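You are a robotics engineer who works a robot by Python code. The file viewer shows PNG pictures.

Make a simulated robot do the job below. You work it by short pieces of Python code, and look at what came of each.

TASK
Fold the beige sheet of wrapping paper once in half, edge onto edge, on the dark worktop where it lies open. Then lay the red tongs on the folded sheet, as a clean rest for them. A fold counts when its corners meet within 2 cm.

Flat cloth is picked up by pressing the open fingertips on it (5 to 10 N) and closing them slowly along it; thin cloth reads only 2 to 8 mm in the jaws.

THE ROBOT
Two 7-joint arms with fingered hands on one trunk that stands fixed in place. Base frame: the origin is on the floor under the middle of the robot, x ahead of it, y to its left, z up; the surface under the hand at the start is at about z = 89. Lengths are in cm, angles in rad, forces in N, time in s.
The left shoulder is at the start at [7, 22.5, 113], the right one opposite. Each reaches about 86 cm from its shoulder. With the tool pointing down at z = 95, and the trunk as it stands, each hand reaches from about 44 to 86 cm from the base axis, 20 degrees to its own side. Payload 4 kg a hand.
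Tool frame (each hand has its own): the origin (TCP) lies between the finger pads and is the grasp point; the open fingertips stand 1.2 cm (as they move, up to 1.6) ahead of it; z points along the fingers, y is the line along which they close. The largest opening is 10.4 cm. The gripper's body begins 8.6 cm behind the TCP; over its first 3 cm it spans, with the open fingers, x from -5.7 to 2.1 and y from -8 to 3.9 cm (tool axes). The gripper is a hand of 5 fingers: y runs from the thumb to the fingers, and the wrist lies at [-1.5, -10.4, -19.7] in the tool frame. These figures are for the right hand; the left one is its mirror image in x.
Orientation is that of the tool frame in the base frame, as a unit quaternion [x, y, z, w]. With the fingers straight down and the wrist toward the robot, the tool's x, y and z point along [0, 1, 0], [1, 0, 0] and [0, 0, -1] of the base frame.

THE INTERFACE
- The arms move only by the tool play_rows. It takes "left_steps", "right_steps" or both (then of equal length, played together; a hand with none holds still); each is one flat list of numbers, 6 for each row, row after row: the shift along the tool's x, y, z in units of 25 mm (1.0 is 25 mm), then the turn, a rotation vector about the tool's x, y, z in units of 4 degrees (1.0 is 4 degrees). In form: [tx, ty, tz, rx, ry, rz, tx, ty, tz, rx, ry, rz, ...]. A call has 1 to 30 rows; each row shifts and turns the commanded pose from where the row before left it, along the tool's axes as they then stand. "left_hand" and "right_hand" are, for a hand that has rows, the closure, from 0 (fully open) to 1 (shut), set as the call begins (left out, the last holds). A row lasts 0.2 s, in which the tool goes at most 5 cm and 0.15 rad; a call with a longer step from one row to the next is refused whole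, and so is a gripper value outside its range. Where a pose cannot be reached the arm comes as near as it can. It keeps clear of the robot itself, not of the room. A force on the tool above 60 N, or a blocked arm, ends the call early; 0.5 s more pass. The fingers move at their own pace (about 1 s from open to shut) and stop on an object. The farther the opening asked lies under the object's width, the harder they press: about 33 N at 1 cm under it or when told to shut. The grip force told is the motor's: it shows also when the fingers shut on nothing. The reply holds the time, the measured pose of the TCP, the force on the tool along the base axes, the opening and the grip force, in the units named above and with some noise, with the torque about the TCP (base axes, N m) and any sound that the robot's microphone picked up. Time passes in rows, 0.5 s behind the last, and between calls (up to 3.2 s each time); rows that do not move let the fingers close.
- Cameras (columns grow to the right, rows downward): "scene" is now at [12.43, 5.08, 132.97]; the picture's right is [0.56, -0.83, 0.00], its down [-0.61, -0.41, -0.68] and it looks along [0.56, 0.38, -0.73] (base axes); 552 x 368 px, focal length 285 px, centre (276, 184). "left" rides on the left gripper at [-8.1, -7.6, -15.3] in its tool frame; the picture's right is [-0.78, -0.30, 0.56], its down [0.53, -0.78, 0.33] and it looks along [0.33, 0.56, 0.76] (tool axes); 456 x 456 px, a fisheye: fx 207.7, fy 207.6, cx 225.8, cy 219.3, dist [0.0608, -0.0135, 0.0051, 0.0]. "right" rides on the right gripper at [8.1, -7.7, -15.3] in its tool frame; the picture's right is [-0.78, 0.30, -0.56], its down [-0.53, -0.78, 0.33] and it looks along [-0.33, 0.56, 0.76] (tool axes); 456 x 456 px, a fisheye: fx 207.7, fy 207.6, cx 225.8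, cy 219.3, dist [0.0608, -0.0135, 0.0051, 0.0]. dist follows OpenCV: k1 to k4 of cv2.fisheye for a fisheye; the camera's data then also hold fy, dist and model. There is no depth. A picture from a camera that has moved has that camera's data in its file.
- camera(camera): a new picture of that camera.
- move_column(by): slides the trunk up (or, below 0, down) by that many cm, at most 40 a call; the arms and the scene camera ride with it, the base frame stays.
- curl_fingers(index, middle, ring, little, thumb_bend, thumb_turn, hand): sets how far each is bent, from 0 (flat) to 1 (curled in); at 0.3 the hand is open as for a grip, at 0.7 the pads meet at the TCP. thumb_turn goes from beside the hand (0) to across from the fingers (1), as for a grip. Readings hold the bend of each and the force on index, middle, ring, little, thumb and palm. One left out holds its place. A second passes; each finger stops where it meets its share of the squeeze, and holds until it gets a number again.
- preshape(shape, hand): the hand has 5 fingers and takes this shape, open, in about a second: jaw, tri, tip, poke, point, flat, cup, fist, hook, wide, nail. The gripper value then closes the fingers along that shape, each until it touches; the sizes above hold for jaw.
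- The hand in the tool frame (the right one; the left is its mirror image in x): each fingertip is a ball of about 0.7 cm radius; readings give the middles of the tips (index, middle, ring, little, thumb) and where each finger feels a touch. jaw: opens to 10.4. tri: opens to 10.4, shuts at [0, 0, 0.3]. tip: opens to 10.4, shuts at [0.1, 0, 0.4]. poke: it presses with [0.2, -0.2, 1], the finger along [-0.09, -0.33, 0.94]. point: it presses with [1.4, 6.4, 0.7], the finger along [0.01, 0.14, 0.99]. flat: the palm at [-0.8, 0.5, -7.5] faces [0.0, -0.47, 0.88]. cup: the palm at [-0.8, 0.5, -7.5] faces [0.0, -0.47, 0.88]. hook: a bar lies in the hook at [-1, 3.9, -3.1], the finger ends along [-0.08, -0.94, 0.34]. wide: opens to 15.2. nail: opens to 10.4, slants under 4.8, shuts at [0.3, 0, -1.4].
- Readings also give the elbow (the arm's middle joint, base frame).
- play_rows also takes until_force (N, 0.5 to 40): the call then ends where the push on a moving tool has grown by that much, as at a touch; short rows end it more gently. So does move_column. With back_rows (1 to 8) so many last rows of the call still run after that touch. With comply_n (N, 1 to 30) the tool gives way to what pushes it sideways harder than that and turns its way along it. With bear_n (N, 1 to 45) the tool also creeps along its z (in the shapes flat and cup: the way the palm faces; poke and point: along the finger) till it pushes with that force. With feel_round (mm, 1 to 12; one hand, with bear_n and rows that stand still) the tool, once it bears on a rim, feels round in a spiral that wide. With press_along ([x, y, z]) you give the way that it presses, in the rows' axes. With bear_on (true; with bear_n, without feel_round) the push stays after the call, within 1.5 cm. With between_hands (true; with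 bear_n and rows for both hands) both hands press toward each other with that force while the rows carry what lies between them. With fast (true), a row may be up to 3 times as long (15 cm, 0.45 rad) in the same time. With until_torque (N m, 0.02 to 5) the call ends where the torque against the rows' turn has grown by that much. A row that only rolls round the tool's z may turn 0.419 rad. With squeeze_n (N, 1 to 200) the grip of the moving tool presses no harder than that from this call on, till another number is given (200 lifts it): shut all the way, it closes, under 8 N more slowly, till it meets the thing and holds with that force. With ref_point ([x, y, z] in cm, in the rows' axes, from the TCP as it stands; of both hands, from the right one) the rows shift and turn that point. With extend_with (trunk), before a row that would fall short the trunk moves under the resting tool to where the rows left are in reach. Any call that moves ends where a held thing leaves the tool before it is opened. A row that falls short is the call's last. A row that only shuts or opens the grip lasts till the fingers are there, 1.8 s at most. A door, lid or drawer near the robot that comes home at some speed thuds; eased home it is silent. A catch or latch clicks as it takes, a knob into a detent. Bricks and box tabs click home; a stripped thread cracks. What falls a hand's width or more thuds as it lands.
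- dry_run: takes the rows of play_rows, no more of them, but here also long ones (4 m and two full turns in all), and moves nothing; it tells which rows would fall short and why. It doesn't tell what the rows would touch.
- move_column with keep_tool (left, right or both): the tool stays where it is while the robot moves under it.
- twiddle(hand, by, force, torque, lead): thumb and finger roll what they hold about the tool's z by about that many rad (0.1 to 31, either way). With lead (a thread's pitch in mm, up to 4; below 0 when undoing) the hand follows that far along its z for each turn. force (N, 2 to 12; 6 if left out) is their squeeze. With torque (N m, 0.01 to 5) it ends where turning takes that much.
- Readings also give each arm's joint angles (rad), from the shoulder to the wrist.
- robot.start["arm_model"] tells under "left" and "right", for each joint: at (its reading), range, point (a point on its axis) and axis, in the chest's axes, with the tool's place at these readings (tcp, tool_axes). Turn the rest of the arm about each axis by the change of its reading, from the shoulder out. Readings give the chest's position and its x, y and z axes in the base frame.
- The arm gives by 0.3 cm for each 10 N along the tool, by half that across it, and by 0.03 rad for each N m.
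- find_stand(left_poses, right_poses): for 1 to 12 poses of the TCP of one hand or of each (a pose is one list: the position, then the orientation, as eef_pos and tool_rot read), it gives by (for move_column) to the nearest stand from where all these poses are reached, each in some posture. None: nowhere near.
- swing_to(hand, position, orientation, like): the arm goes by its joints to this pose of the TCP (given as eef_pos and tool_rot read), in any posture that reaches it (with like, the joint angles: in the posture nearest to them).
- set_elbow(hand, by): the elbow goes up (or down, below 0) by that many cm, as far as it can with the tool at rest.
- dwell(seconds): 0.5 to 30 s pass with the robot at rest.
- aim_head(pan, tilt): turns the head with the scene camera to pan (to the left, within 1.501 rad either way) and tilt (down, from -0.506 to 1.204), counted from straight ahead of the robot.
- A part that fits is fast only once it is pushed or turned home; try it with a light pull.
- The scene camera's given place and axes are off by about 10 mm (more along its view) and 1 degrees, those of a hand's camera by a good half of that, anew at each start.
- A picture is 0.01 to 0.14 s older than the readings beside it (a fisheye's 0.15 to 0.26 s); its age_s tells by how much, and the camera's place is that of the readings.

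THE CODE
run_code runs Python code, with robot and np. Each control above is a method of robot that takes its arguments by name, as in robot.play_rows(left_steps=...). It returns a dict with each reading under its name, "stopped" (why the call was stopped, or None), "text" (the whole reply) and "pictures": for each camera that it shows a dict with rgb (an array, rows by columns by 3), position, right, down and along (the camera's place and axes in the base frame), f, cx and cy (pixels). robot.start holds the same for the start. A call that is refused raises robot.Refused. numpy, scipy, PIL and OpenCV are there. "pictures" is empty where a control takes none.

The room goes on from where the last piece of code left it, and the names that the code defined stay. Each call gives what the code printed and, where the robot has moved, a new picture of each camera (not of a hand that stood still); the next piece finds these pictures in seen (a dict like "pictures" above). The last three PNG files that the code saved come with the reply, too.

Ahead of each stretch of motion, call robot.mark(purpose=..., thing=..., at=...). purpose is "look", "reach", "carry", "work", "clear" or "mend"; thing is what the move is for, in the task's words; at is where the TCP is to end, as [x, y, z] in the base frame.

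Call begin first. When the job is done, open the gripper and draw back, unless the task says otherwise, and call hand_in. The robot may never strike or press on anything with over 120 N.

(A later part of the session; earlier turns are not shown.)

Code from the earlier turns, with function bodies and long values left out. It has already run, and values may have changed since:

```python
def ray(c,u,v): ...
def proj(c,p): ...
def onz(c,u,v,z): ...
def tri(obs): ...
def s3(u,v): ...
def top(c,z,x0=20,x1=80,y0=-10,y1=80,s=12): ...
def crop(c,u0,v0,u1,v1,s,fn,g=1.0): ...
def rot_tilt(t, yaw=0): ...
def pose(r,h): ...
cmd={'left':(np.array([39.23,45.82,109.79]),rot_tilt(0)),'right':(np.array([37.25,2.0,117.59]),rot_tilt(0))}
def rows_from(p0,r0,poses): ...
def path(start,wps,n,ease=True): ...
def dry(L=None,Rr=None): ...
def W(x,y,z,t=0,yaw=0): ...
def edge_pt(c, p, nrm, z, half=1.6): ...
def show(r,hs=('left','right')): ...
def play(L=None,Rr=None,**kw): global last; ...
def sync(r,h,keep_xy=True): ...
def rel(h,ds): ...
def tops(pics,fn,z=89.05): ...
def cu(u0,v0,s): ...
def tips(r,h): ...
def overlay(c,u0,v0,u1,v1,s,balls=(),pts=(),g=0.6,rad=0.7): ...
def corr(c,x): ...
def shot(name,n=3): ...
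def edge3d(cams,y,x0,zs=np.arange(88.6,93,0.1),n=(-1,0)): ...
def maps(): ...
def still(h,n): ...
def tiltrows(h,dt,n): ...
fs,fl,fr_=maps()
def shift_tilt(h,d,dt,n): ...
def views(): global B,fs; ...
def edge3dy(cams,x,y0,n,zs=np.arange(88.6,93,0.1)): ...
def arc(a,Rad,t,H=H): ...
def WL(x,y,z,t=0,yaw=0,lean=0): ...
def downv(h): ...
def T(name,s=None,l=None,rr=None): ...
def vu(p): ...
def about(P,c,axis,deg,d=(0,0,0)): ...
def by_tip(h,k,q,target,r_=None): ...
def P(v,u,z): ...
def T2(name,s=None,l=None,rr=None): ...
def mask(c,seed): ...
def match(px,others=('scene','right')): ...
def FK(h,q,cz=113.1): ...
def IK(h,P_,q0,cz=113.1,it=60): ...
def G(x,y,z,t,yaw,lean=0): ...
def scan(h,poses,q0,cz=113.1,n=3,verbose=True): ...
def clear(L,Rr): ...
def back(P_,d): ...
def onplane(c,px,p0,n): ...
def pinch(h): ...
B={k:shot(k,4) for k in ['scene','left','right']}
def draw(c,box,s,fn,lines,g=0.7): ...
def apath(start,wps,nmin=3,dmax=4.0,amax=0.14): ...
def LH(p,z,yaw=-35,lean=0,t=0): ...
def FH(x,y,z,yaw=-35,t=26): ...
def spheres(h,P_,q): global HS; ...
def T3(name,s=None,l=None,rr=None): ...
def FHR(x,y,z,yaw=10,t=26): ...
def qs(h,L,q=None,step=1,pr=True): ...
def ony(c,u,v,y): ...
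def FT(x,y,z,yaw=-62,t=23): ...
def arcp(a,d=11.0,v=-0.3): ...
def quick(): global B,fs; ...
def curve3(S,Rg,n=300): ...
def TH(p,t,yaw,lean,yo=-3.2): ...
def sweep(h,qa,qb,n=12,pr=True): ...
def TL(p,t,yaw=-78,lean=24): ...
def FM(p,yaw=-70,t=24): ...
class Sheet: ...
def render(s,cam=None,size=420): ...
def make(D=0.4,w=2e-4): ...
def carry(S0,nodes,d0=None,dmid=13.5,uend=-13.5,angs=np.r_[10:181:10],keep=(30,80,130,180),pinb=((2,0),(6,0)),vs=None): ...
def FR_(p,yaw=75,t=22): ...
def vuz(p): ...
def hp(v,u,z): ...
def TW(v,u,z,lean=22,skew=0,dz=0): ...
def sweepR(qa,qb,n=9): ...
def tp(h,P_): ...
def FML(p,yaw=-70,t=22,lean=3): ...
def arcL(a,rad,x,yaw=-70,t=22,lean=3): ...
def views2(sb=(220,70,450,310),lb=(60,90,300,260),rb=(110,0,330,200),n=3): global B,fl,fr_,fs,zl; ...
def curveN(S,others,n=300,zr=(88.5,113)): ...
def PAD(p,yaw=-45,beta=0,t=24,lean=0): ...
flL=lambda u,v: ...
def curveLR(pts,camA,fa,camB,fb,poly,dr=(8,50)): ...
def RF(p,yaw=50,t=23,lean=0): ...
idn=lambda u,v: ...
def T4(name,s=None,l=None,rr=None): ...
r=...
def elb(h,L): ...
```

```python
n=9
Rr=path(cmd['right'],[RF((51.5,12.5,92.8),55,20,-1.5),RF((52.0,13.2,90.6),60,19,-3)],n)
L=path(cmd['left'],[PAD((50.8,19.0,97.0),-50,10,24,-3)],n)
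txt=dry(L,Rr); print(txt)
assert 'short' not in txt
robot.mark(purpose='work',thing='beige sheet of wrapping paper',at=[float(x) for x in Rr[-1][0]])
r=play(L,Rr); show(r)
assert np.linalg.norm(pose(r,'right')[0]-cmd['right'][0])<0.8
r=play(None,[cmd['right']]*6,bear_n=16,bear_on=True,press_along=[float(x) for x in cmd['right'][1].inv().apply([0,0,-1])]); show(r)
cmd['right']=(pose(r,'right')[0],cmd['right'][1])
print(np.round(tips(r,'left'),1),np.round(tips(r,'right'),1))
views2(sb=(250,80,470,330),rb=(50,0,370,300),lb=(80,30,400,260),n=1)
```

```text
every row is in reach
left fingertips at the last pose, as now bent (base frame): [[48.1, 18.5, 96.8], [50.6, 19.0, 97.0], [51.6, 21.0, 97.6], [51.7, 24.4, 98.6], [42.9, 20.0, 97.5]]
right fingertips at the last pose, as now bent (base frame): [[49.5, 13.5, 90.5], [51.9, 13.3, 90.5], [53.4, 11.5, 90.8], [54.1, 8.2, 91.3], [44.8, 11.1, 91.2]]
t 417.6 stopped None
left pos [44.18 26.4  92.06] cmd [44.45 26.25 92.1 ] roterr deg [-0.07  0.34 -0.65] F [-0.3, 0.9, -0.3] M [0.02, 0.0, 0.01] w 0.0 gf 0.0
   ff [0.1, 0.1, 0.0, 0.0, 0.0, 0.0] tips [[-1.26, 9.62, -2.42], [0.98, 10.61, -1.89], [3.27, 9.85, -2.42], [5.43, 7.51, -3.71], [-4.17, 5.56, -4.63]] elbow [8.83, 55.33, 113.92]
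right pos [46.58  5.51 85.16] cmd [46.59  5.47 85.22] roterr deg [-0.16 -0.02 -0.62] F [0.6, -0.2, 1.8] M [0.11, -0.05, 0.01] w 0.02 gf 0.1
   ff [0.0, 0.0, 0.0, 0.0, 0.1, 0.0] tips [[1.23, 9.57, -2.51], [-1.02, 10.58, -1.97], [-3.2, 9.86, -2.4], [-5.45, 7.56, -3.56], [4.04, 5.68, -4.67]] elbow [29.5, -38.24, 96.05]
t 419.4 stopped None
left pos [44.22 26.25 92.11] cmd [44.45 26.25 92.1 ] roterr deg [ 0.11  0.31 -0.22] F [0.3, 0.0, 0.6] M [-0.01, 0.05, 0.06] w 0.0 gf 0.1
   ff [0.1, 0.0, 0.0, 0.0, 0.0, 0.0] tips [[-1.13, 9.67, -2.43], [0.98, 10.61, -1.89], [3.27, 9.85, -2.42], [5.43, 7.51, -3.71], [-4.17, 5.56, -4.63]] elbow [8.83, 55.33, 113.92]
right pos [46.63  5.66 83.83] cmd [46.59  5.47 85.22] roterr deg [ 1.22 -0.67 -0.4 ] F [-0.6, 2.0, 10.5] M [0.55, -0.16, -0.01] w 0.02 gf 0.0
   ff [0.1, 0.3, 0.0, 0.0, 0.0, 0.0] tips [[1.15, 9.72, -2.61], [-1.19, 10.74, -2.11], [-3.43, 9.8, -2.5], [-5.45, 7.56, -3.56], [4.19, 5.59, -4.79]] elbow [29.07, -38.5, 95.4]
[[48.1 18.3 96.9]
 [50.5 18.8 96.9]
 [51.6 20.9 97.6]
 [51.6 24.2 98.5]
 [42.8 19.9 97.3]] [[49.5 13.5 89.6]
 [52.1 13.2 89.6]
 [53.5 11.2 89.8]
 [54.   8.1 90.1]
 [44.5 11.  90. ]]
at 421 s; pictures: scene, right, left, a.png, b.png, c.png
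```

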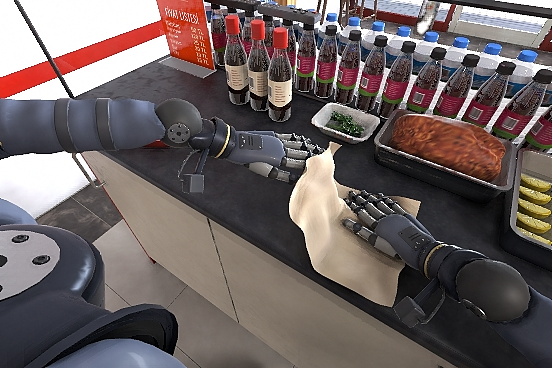

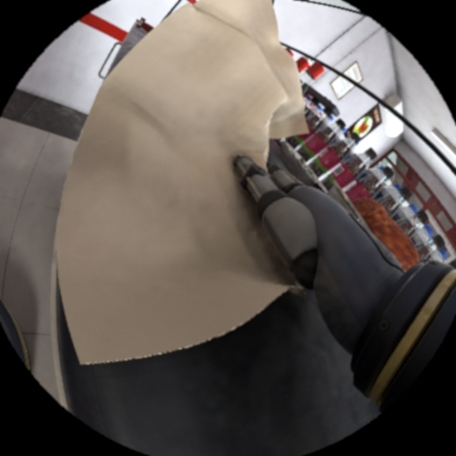

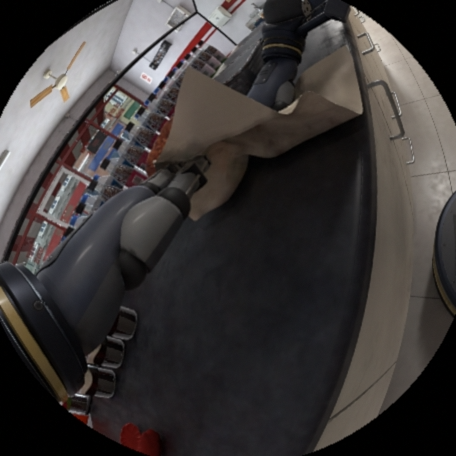

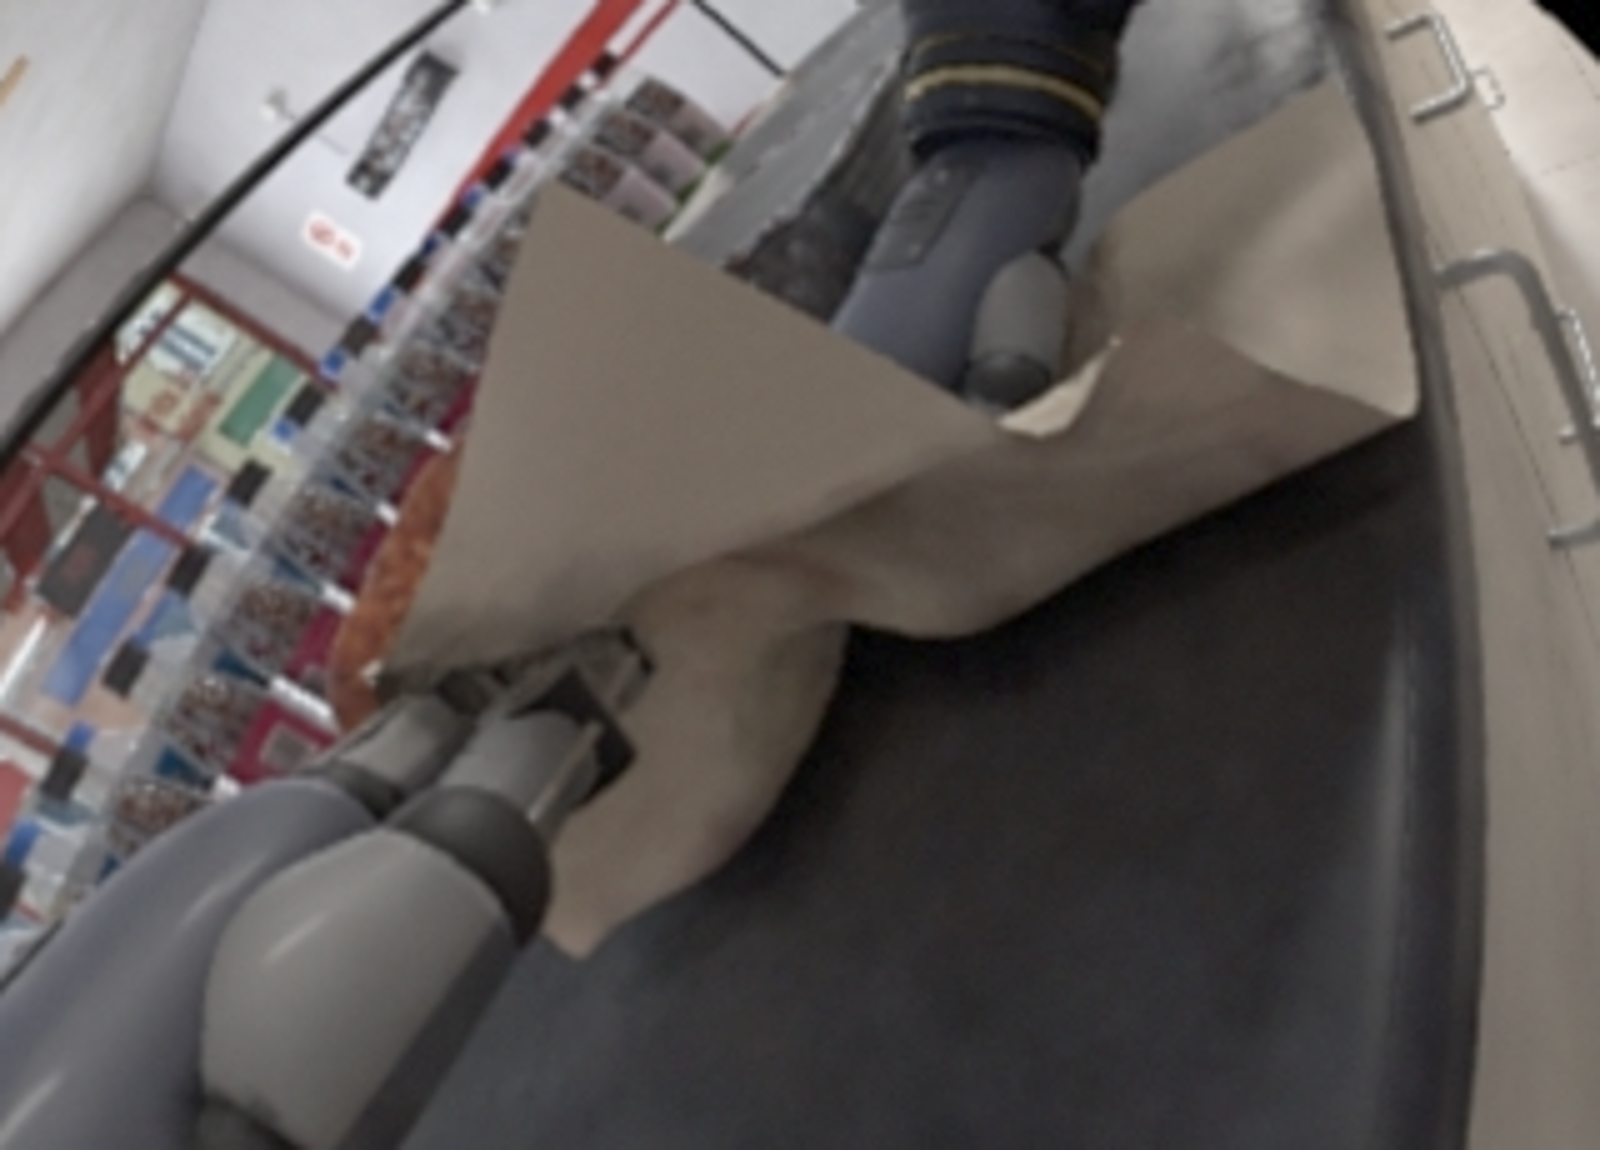

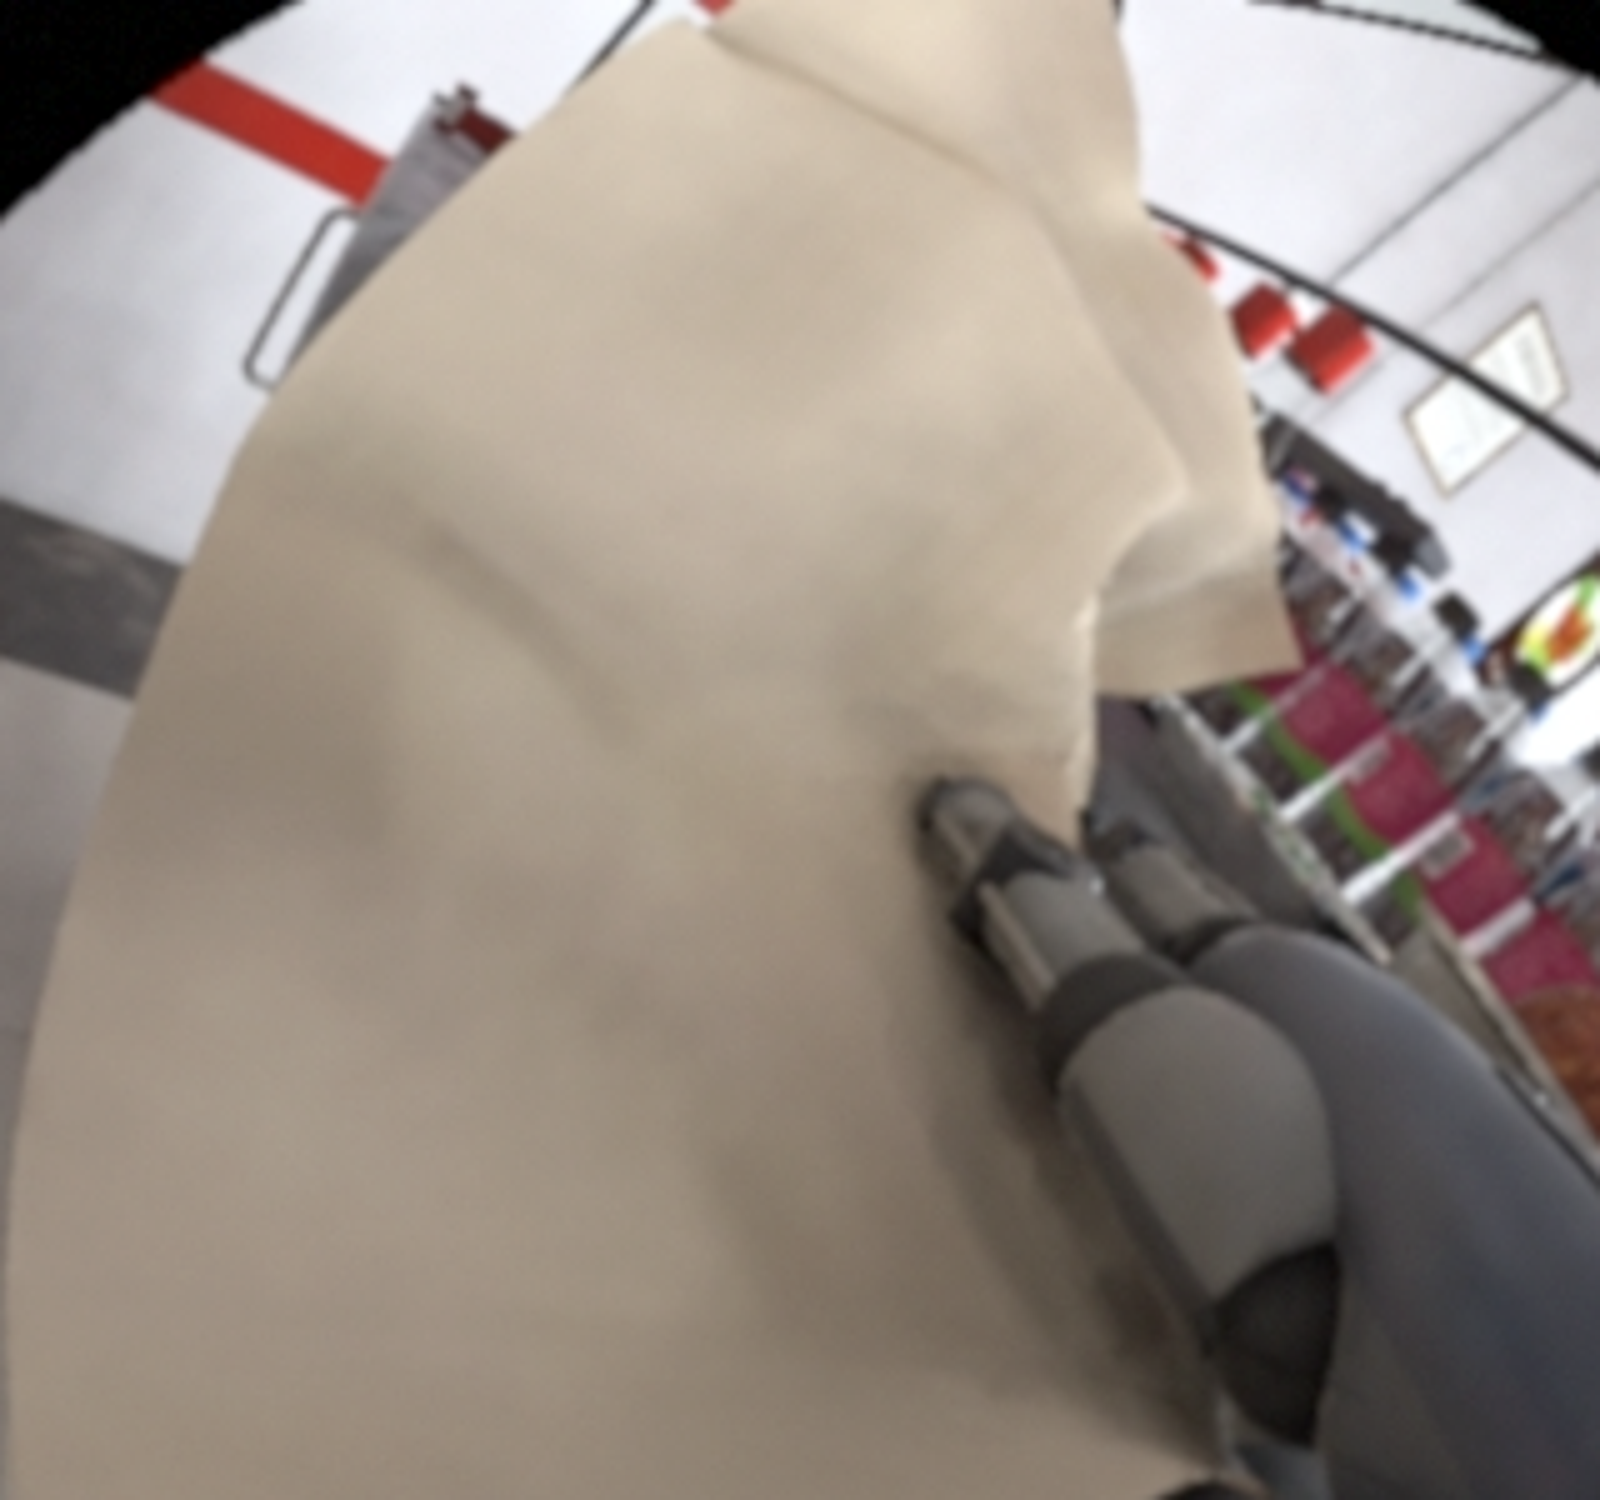

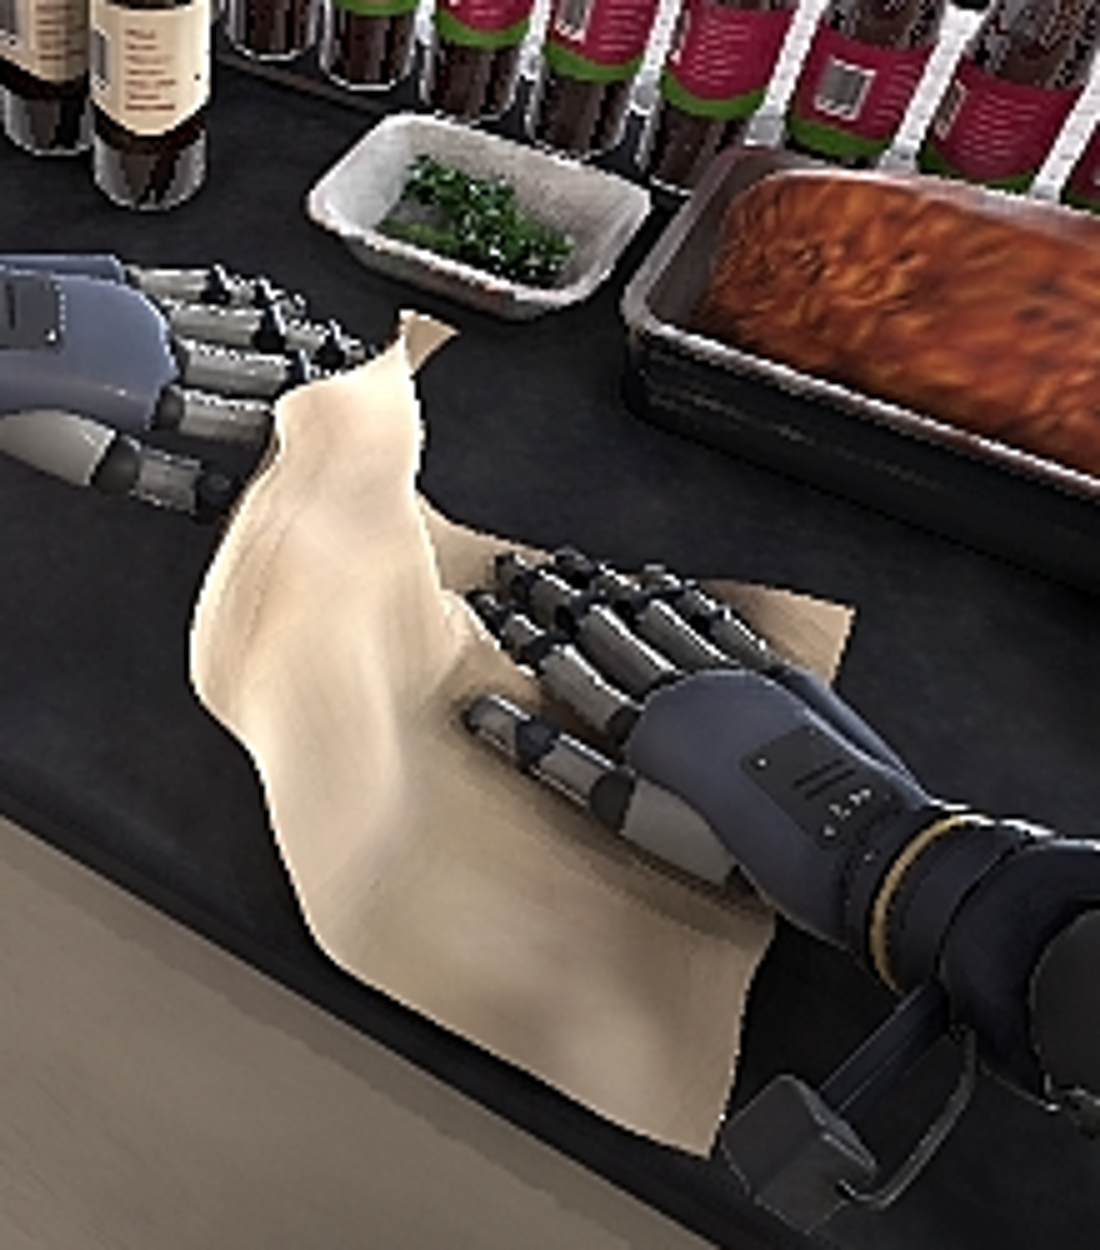

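```python
T3('NL',(272,455),(548,180),None)
T3('FL',(458,332),None,(1298,665))
T4('NR',fs(710,1156),fl(1335,72),(80,364))
print('FR',np.round(onz(B['scene'],*fs(856,610),89.3),1))
print('near')
near=curveN([(215,560),(192,670),(250,755),(285,860),(330,955),(450,1025),(620,1120)],[(B['left'],fl,[(548,180),(750,285),(1000,428),(1050,435),(1120,340),(1160,320),(1280,370),(1412,418),(1395,250),(1335,72)])])
print('left')
le=curveN([(280,400),(330,378),(380,355),(403,335),(403,312)],[(B['right'],fr_,[(1115,0),(1140,200),(1210,290),(1255,430),(1275,520),(1280,580),(1298,665)])])
print('far')
curveLR([(1298,665),(1200,688),(1100,695)],B['right'],fr_,B['left'],fl,[(400,800),(545,935),(585,960),(640,915),(740,850)])
for k,p in enumerate(tips(r,'left')): print(k,np.round((proj(B['scene'],p)-[250,80])*5),np.round((proj(B['right'],p)-[50,0])*5))
crop(B['scene'],270,120,380,230,10,'e.png',1.3); crop(B['right'],200,20,340,190,7,'f.png',1.3)
```

```text
NL [ 38.7  17.9 103.5] err 15.7
FL [56.8 18.9 96.5] err 0.8
NR [32.8 -0.6 92. ] err 8.8
FR [58.1  0.8 89.3]
near
(215, 560) [ 36.8  18.7 101.4] [0.6]
(192, 670) [35.5 18.7 97.3] [0.4]
(250, 755) [34.4 15.8 96.2] [0.4]
(285, 860) [33.5 13.8 93. ] [0.2]
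(330, 955) [32.9 11.5 90.1] [2.9]
(450, 1025) [33.6  7.2 88.6] [0.2]
(620, 1120) [33.5  1.5 89. ] [0.1]
left
(280, 400) [ 44.8  21.  100.8] [0.]
(330, 378) [ 47.   20.2 100.5] [0.1]
(380, 355) [50.4 19.8 99.4] [0.]
(403, 335) [52.8 19.9 98.6] [0.1]
(403, 312) [54.3 20.6 98.4] [0.]
far
(1298, 665) [56.9 18.9 96.6] 0.5 scene px [261. 476.]
(1200, 688) [56.  19.8 94. ] 0.2 scene px [221. 527.]
(1100, 695) [54.6 20.9 91.8] 0.1 scene px [176. 575.]
0 [376. 452.] [1160.  474.]
1 [392. 410.] [1201.  520.]
2 [360. 360.] [1200.  492.]
3 [287. 312.] [1162.  417.]
4 [270. 513.] [999. 273.]
at 421 s; pictures: e.png, f.png
```

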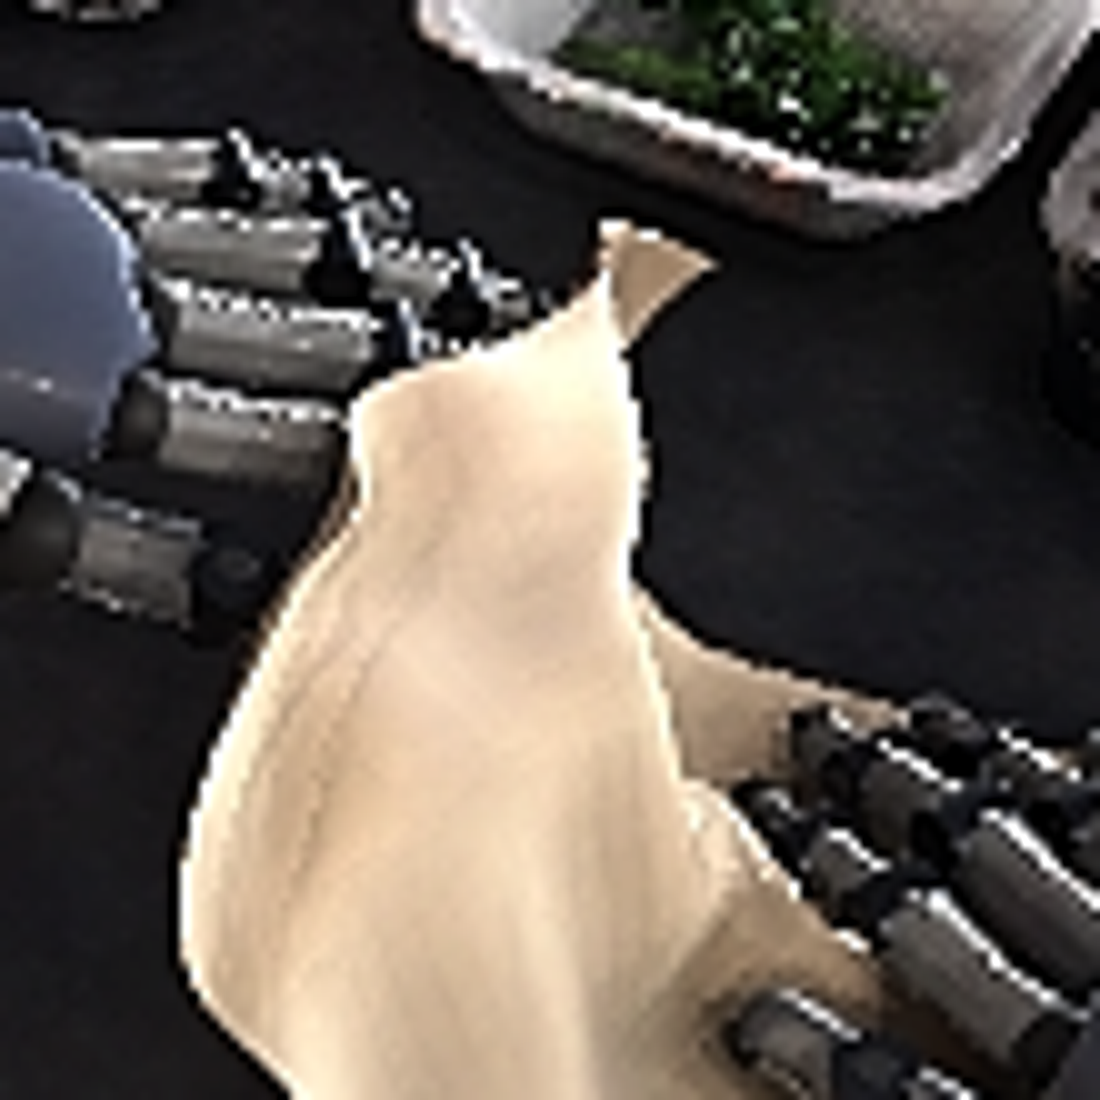

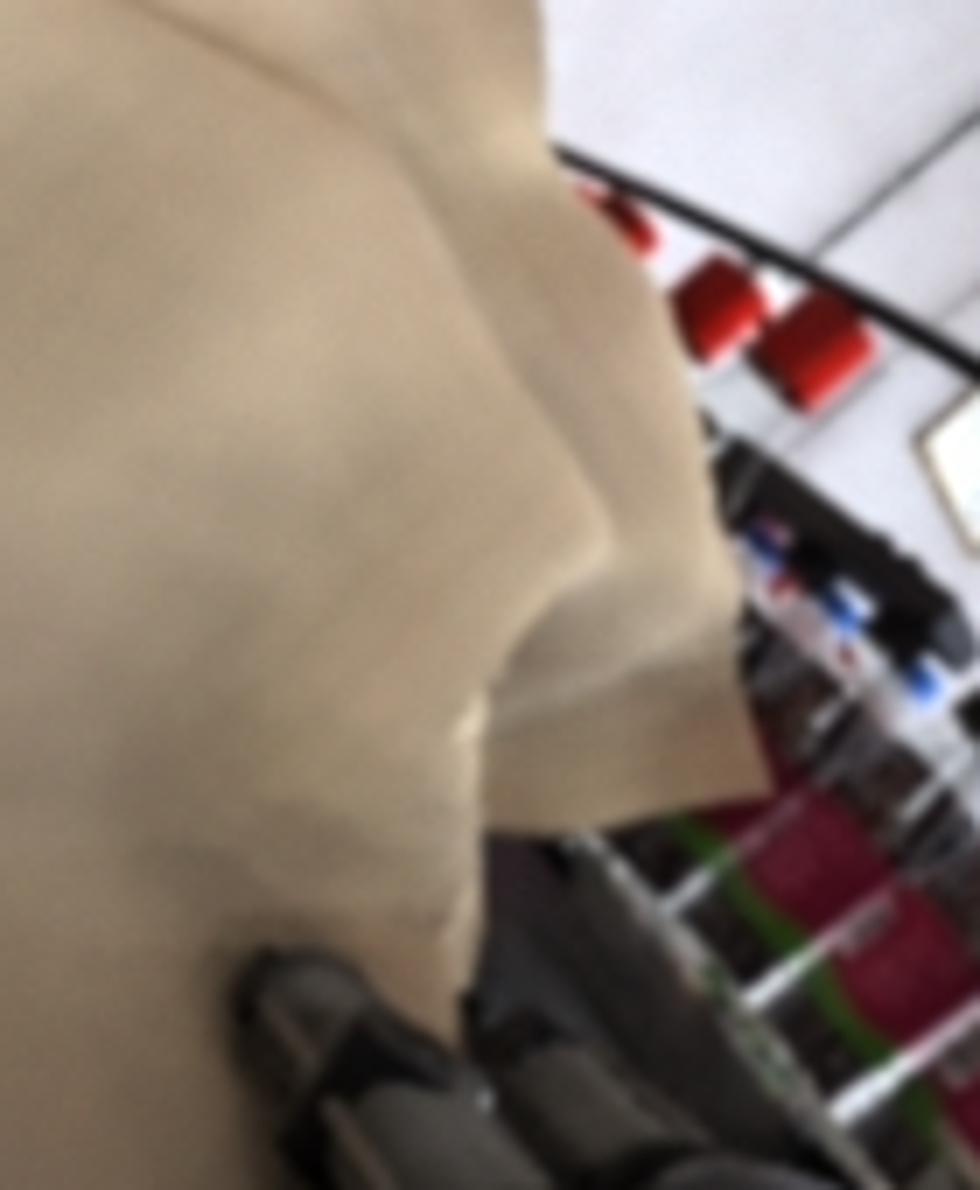

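```python
wp=[PAD((50.8,17.6,99.3),-51,13,24,-6),PAD((50.8,13.2,100.3),-53,20,24,-10)]
L=apath(cmd['left'],wp,11,1.6,0.1)
txt=dry(L); print(len(L),txt); clear(L,None)
assert 'short' not in txt
robot.mark(purpose='work',thing='beige sheet of wrapping paper',at=[float(x) for x in L[-1][0]])
r=play(L); show(r); print(np.round(tips(r,'left'),1),np.round(tips(r,'right'),1))
views2(sb=(260,90,470,330),rb=(50,0,370,300),lb=(80,30,400,260),n=1)
```

```text
11 every row is in reach
left fingertips at the last pose, as now bent (base frame): [[48.3, 13.1, 99.9], [50.7, 13.3, 100.4], [51.8, 15.0, 101.5], [52.0, 18.0, 103.3], [43.1, 14.9, 100.5]]
gap between the arms: [7.6, 7.9, 8.3, 8.6, 8.8, 8.9, 9.0, 9.0, 8.8, 8.6, 8.3] 
lowest non-tip part: 87.1
t 424.5 stopped None
left pos [45.35 21.95 97.01] cmd [45.5  22.04 97.  ] roterr deg [-0.16  0.08 -0.29] F [-0.8, 0.6, -0.8] M [0.0, 0.01, 0.03] w 0.0 gf 0.0
   ff [0.1, 0.0, 0.0, 0.0, 0.1, 0.1] tips [[-1.11, 9.59, -2.47], [1.14, 10.61, -1.97], [3.27, 9.85, -2.42], [5.43, 7.51, -3.71], [-4.17, 5.56, -4.63]] elbow [15.07, 54.54, 112.41]
right pos [46.59  5.74 83.75] cmd [46.63  5.66 83.83] roterr deg [ 2.45 -1.38 -0.17] F [-0.4, -0.7, 15.3] M [1.04, -0.38, 0.03] w 9.61 gf 0.1
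   ff [0.8, 1.4, 0.1, 0.0, 0.1, 0.1] tips [[1.13, 9.61, -2.49], [-0.95, 10.66, -1.98], [-3.26, 9.68, -2.42], [-5.47, 7.41, -3.67], [3.99, 5.78, -4.72]] elbow [28.85, -38.42, 95.16]
[[ 48.2  12.9 100. ]
 [ 50.7  13.2 100.5]
 [ 51.9  14.8 101.6]
 [ 51.9  17.8 103.3]
 [ 43.1  14.7 100.4]] [[49.4 13.4 89.6]
 [51.8 13.3 89.6]
 [53.2 11.2 89.8]
 [53.8  7.9 90.2]
 [44.7 11.  90.1]]
at 425 s; pictures: scene, left, a.png, b.png, c.png
```

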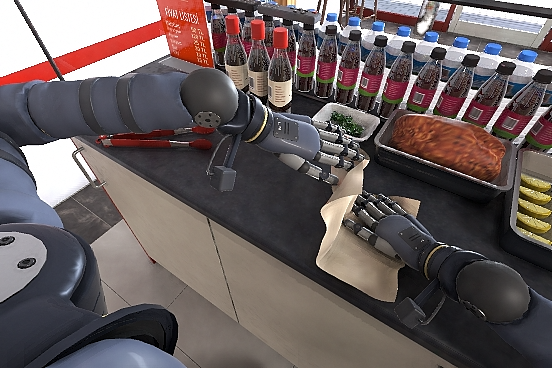

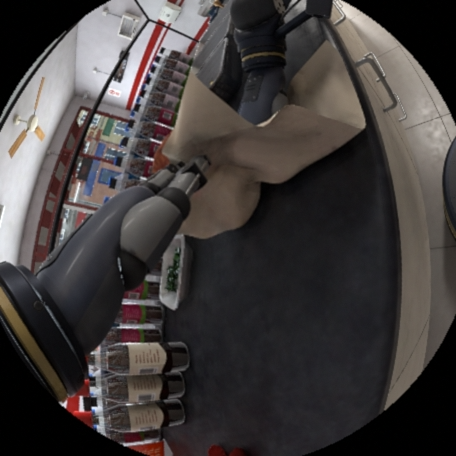

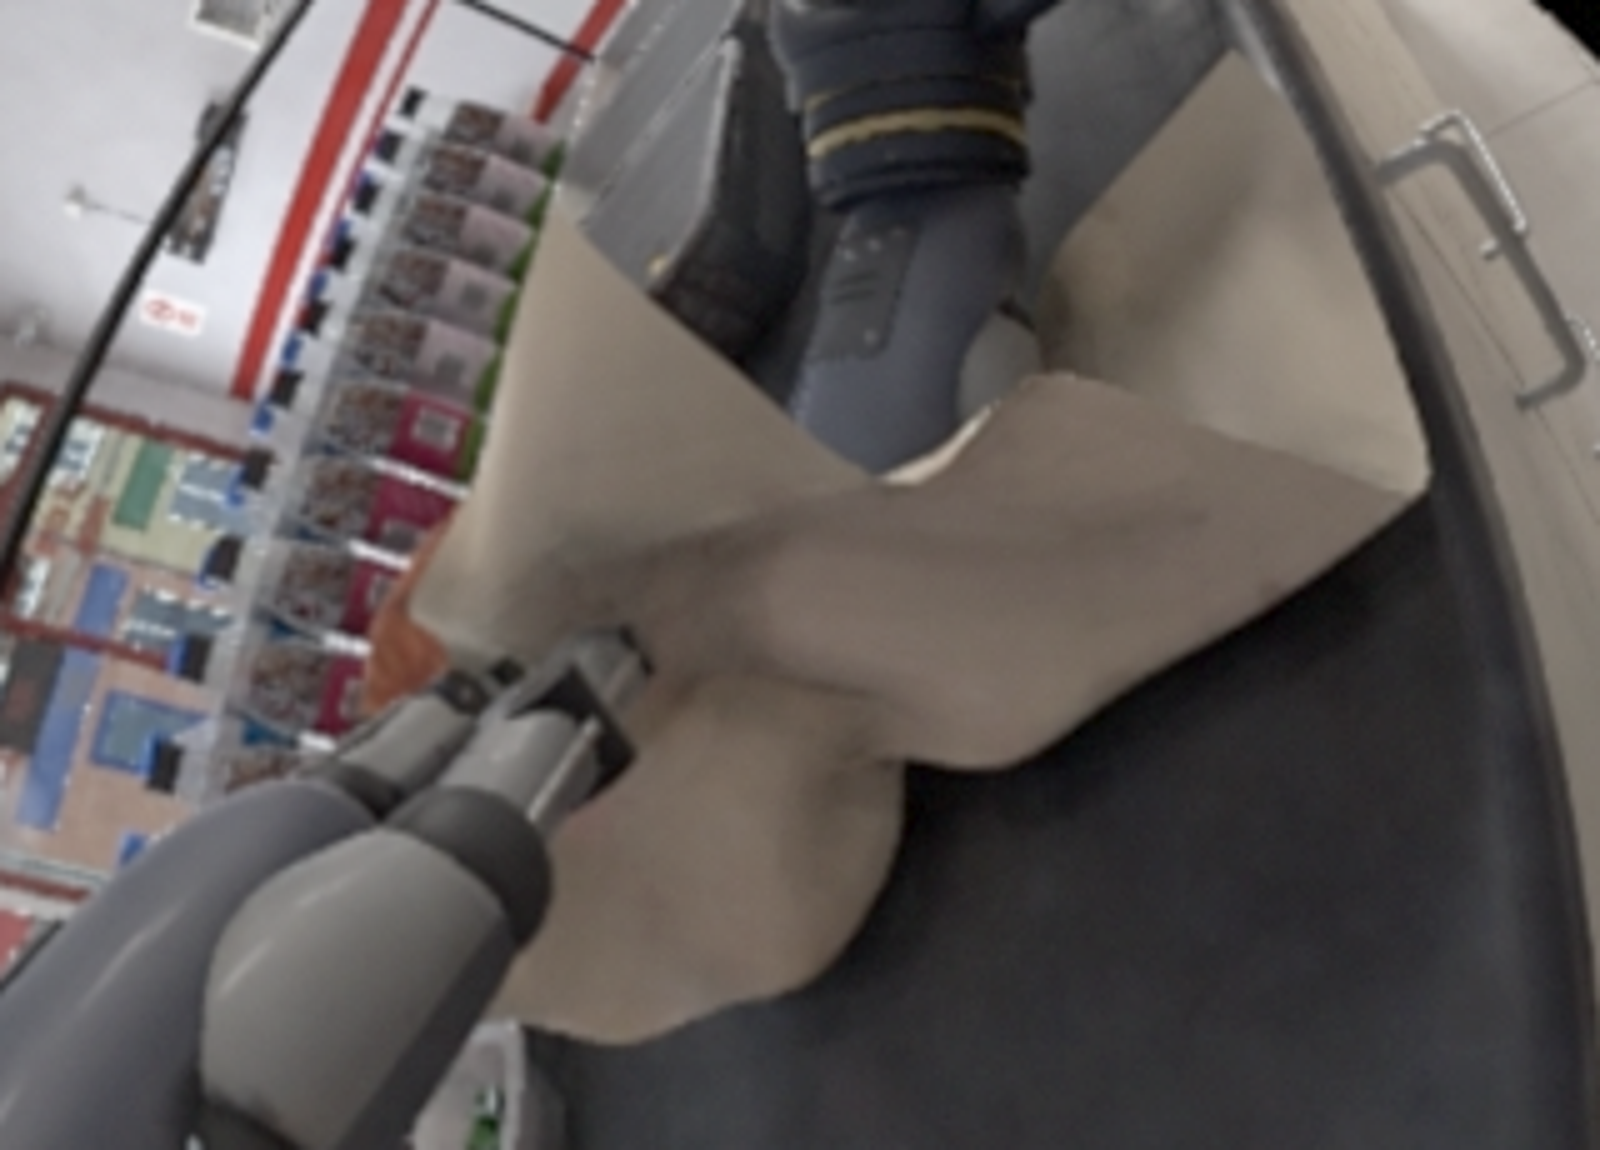

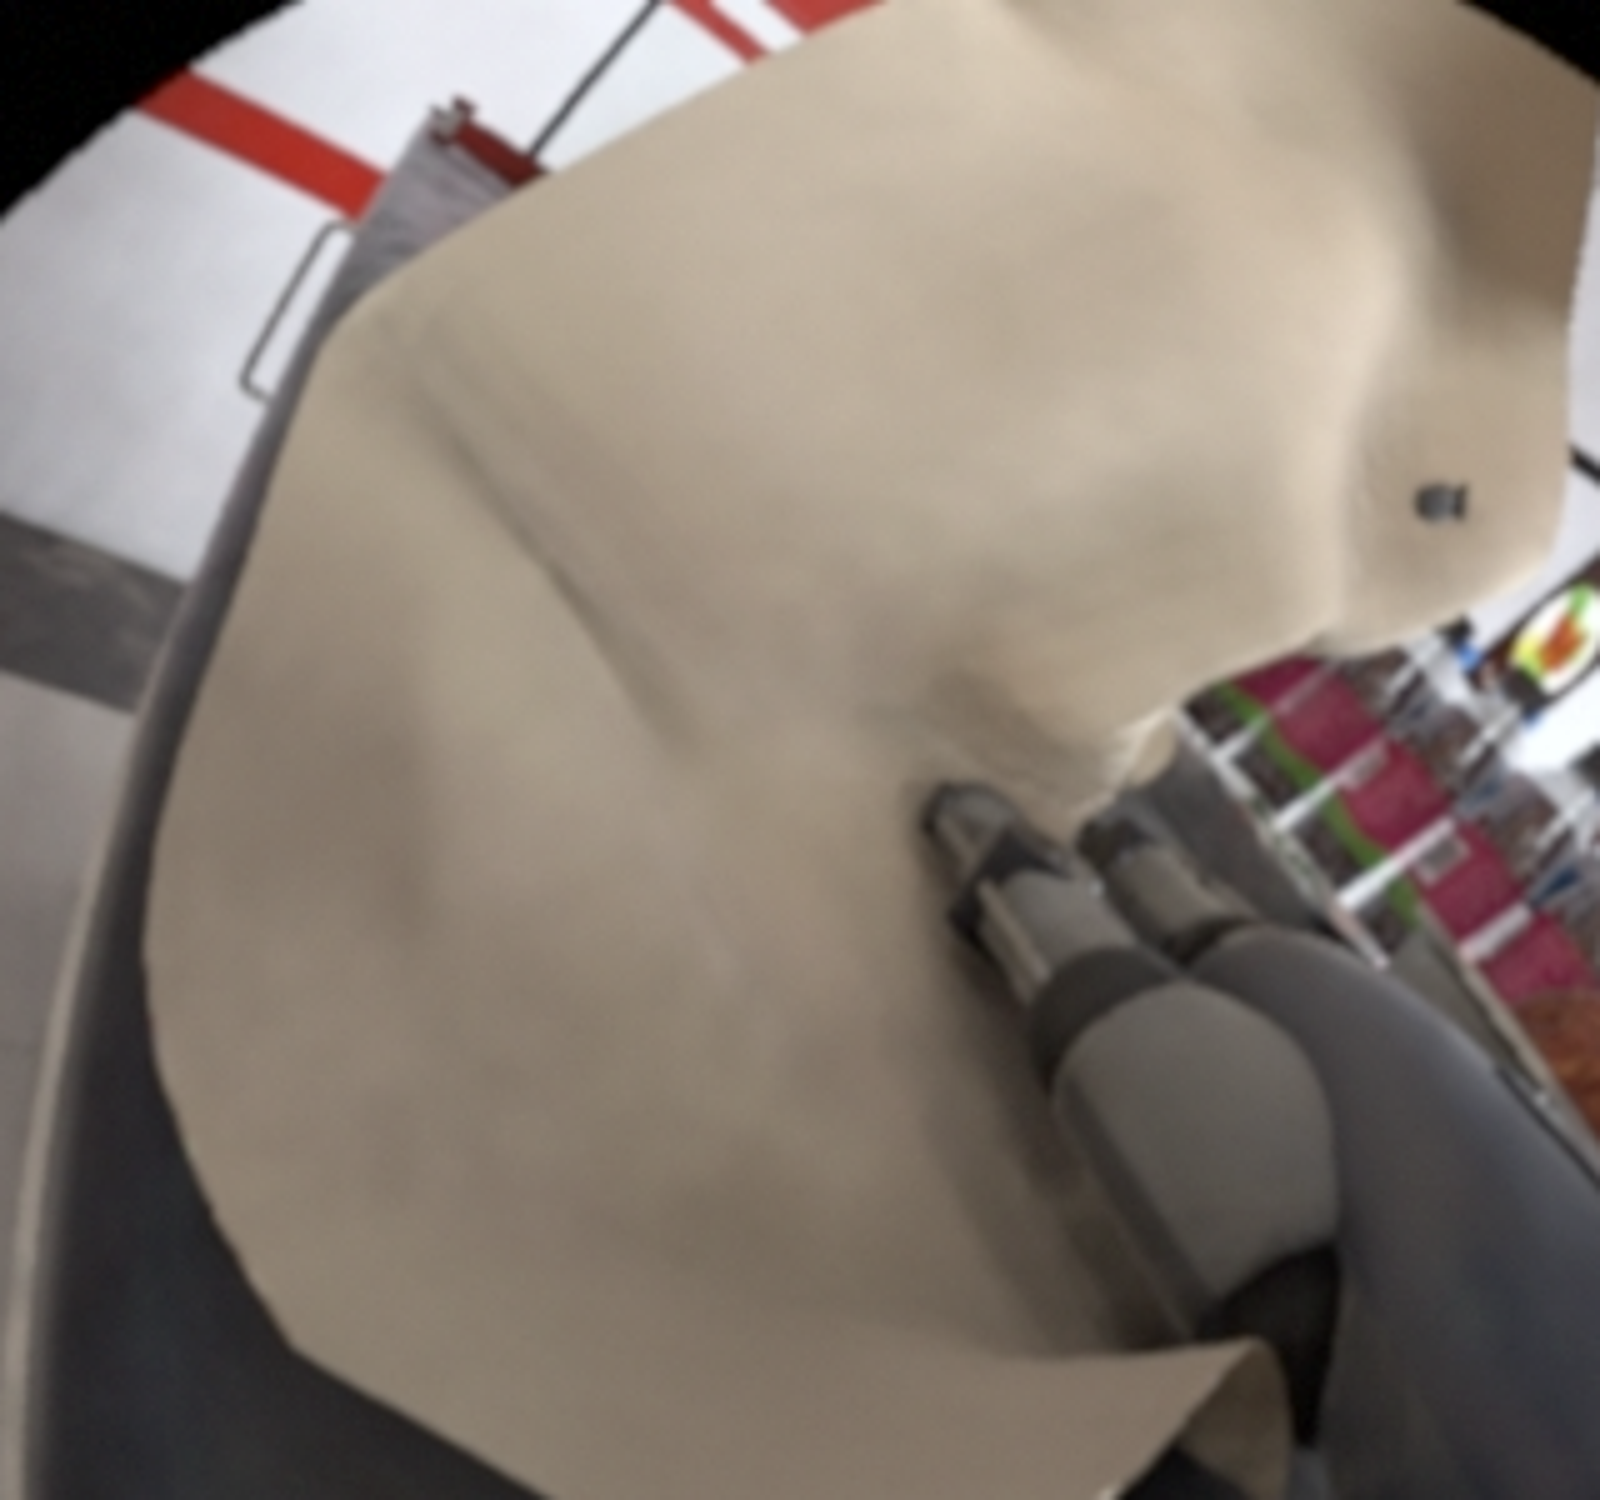

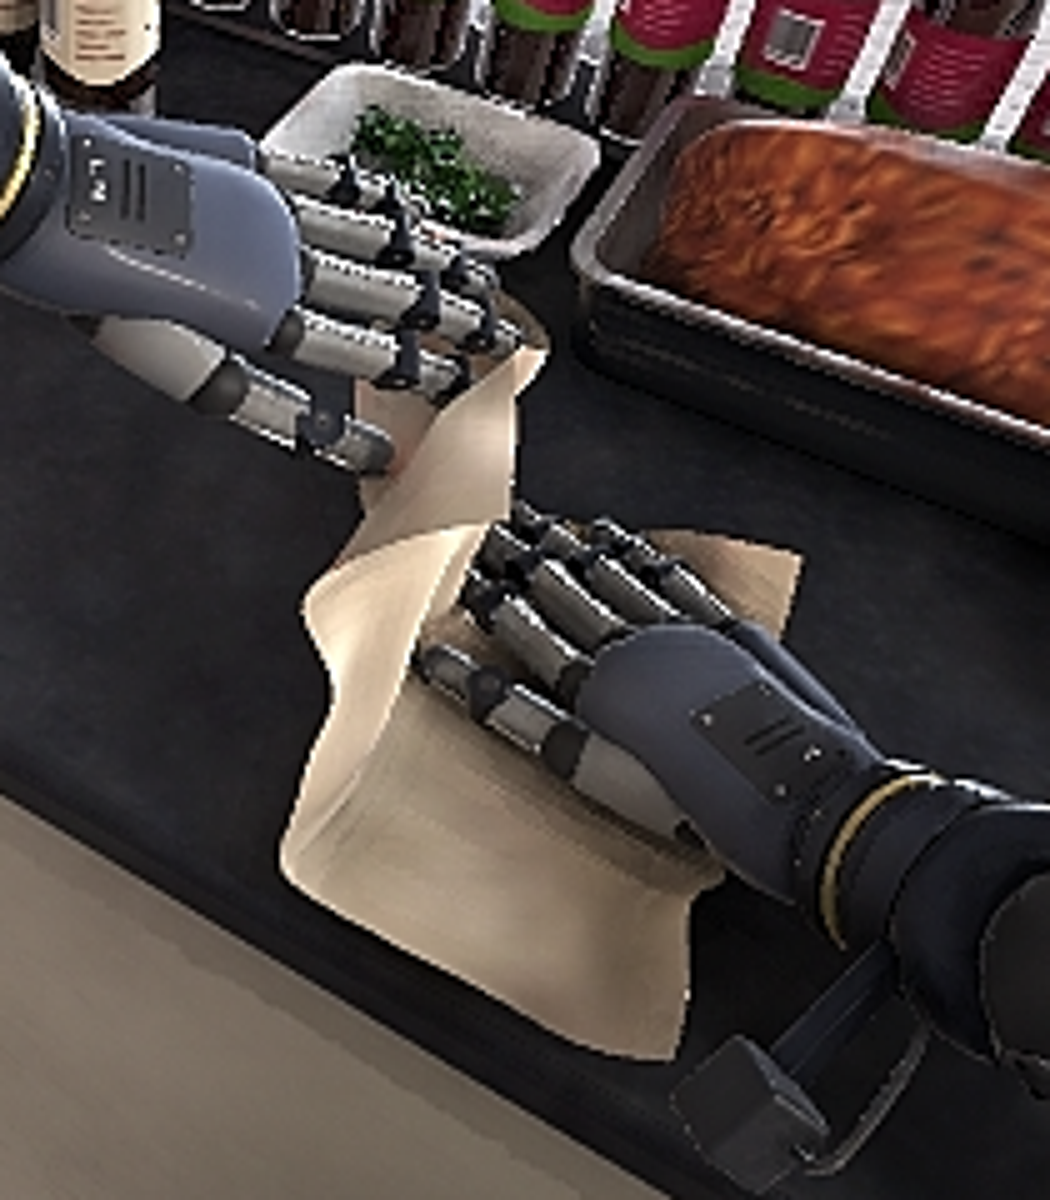

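```python
T3('NL',(507,522),(562,205),None)
T4('NR',fs(675,1058),fl(1232,50),None)
for k,p in enumerate(tips(r,'left')): print(k,np.round((proj(B['scene'],p)-[260,90])*5),np.round((proj(B['right'],p)-[50,0])*5))
near=curveN([(430,535),(360,555),(305,600),(330,690),(305,770),(282,865),(400,945),(570,1040)],[(B['left'],fl,[(562,205),(700,345),(870,475),(920,480),(1030,378),(1075,373),(1200,420),(1425,495),(1390,330),(1310,170),(1232,50)])])
crop(B['scene'],310,125,400,215,12,'e.png',0.9); crop(B['right'],200,0,456,420,3,'f.png',0.9); crop(B['left'],130,120,280,270,7,'g.png',0.7)
```

```text
NL [ 39.7   9.5 103.8] err 0.4
NR [33.6 -0.6 92.8] err 0.1
0 [482. 396.] [1428.  498.]
1 [505. 342.] [1472.  553.]
2 [479. 283.] [1473.  513.]
3 [411. 215.] [1443.  410.]
4 [370. 459.] [1269.  243.]
(430, 535) [ 38.8  11.3 103.1] [0.2]
(360, 555) [ 38.1  12.9 101.7] [0.3]
(305, 600) [37.5 14.1 99.5] [0.1]
(330, 690) [36.  12.3 97.9] [0.2]
(305, 770) [34.8 12.2 95.1] [0.3]
(282, 865) [33.4 11.8 91.6] [0.1]
(400, 945) [33.2  7.5 91.1] [0.3]
(570, 1040) [33.8  1.9 90.2] [0.1]
at 425 s; pictures: e.png, f.png, g.png
```

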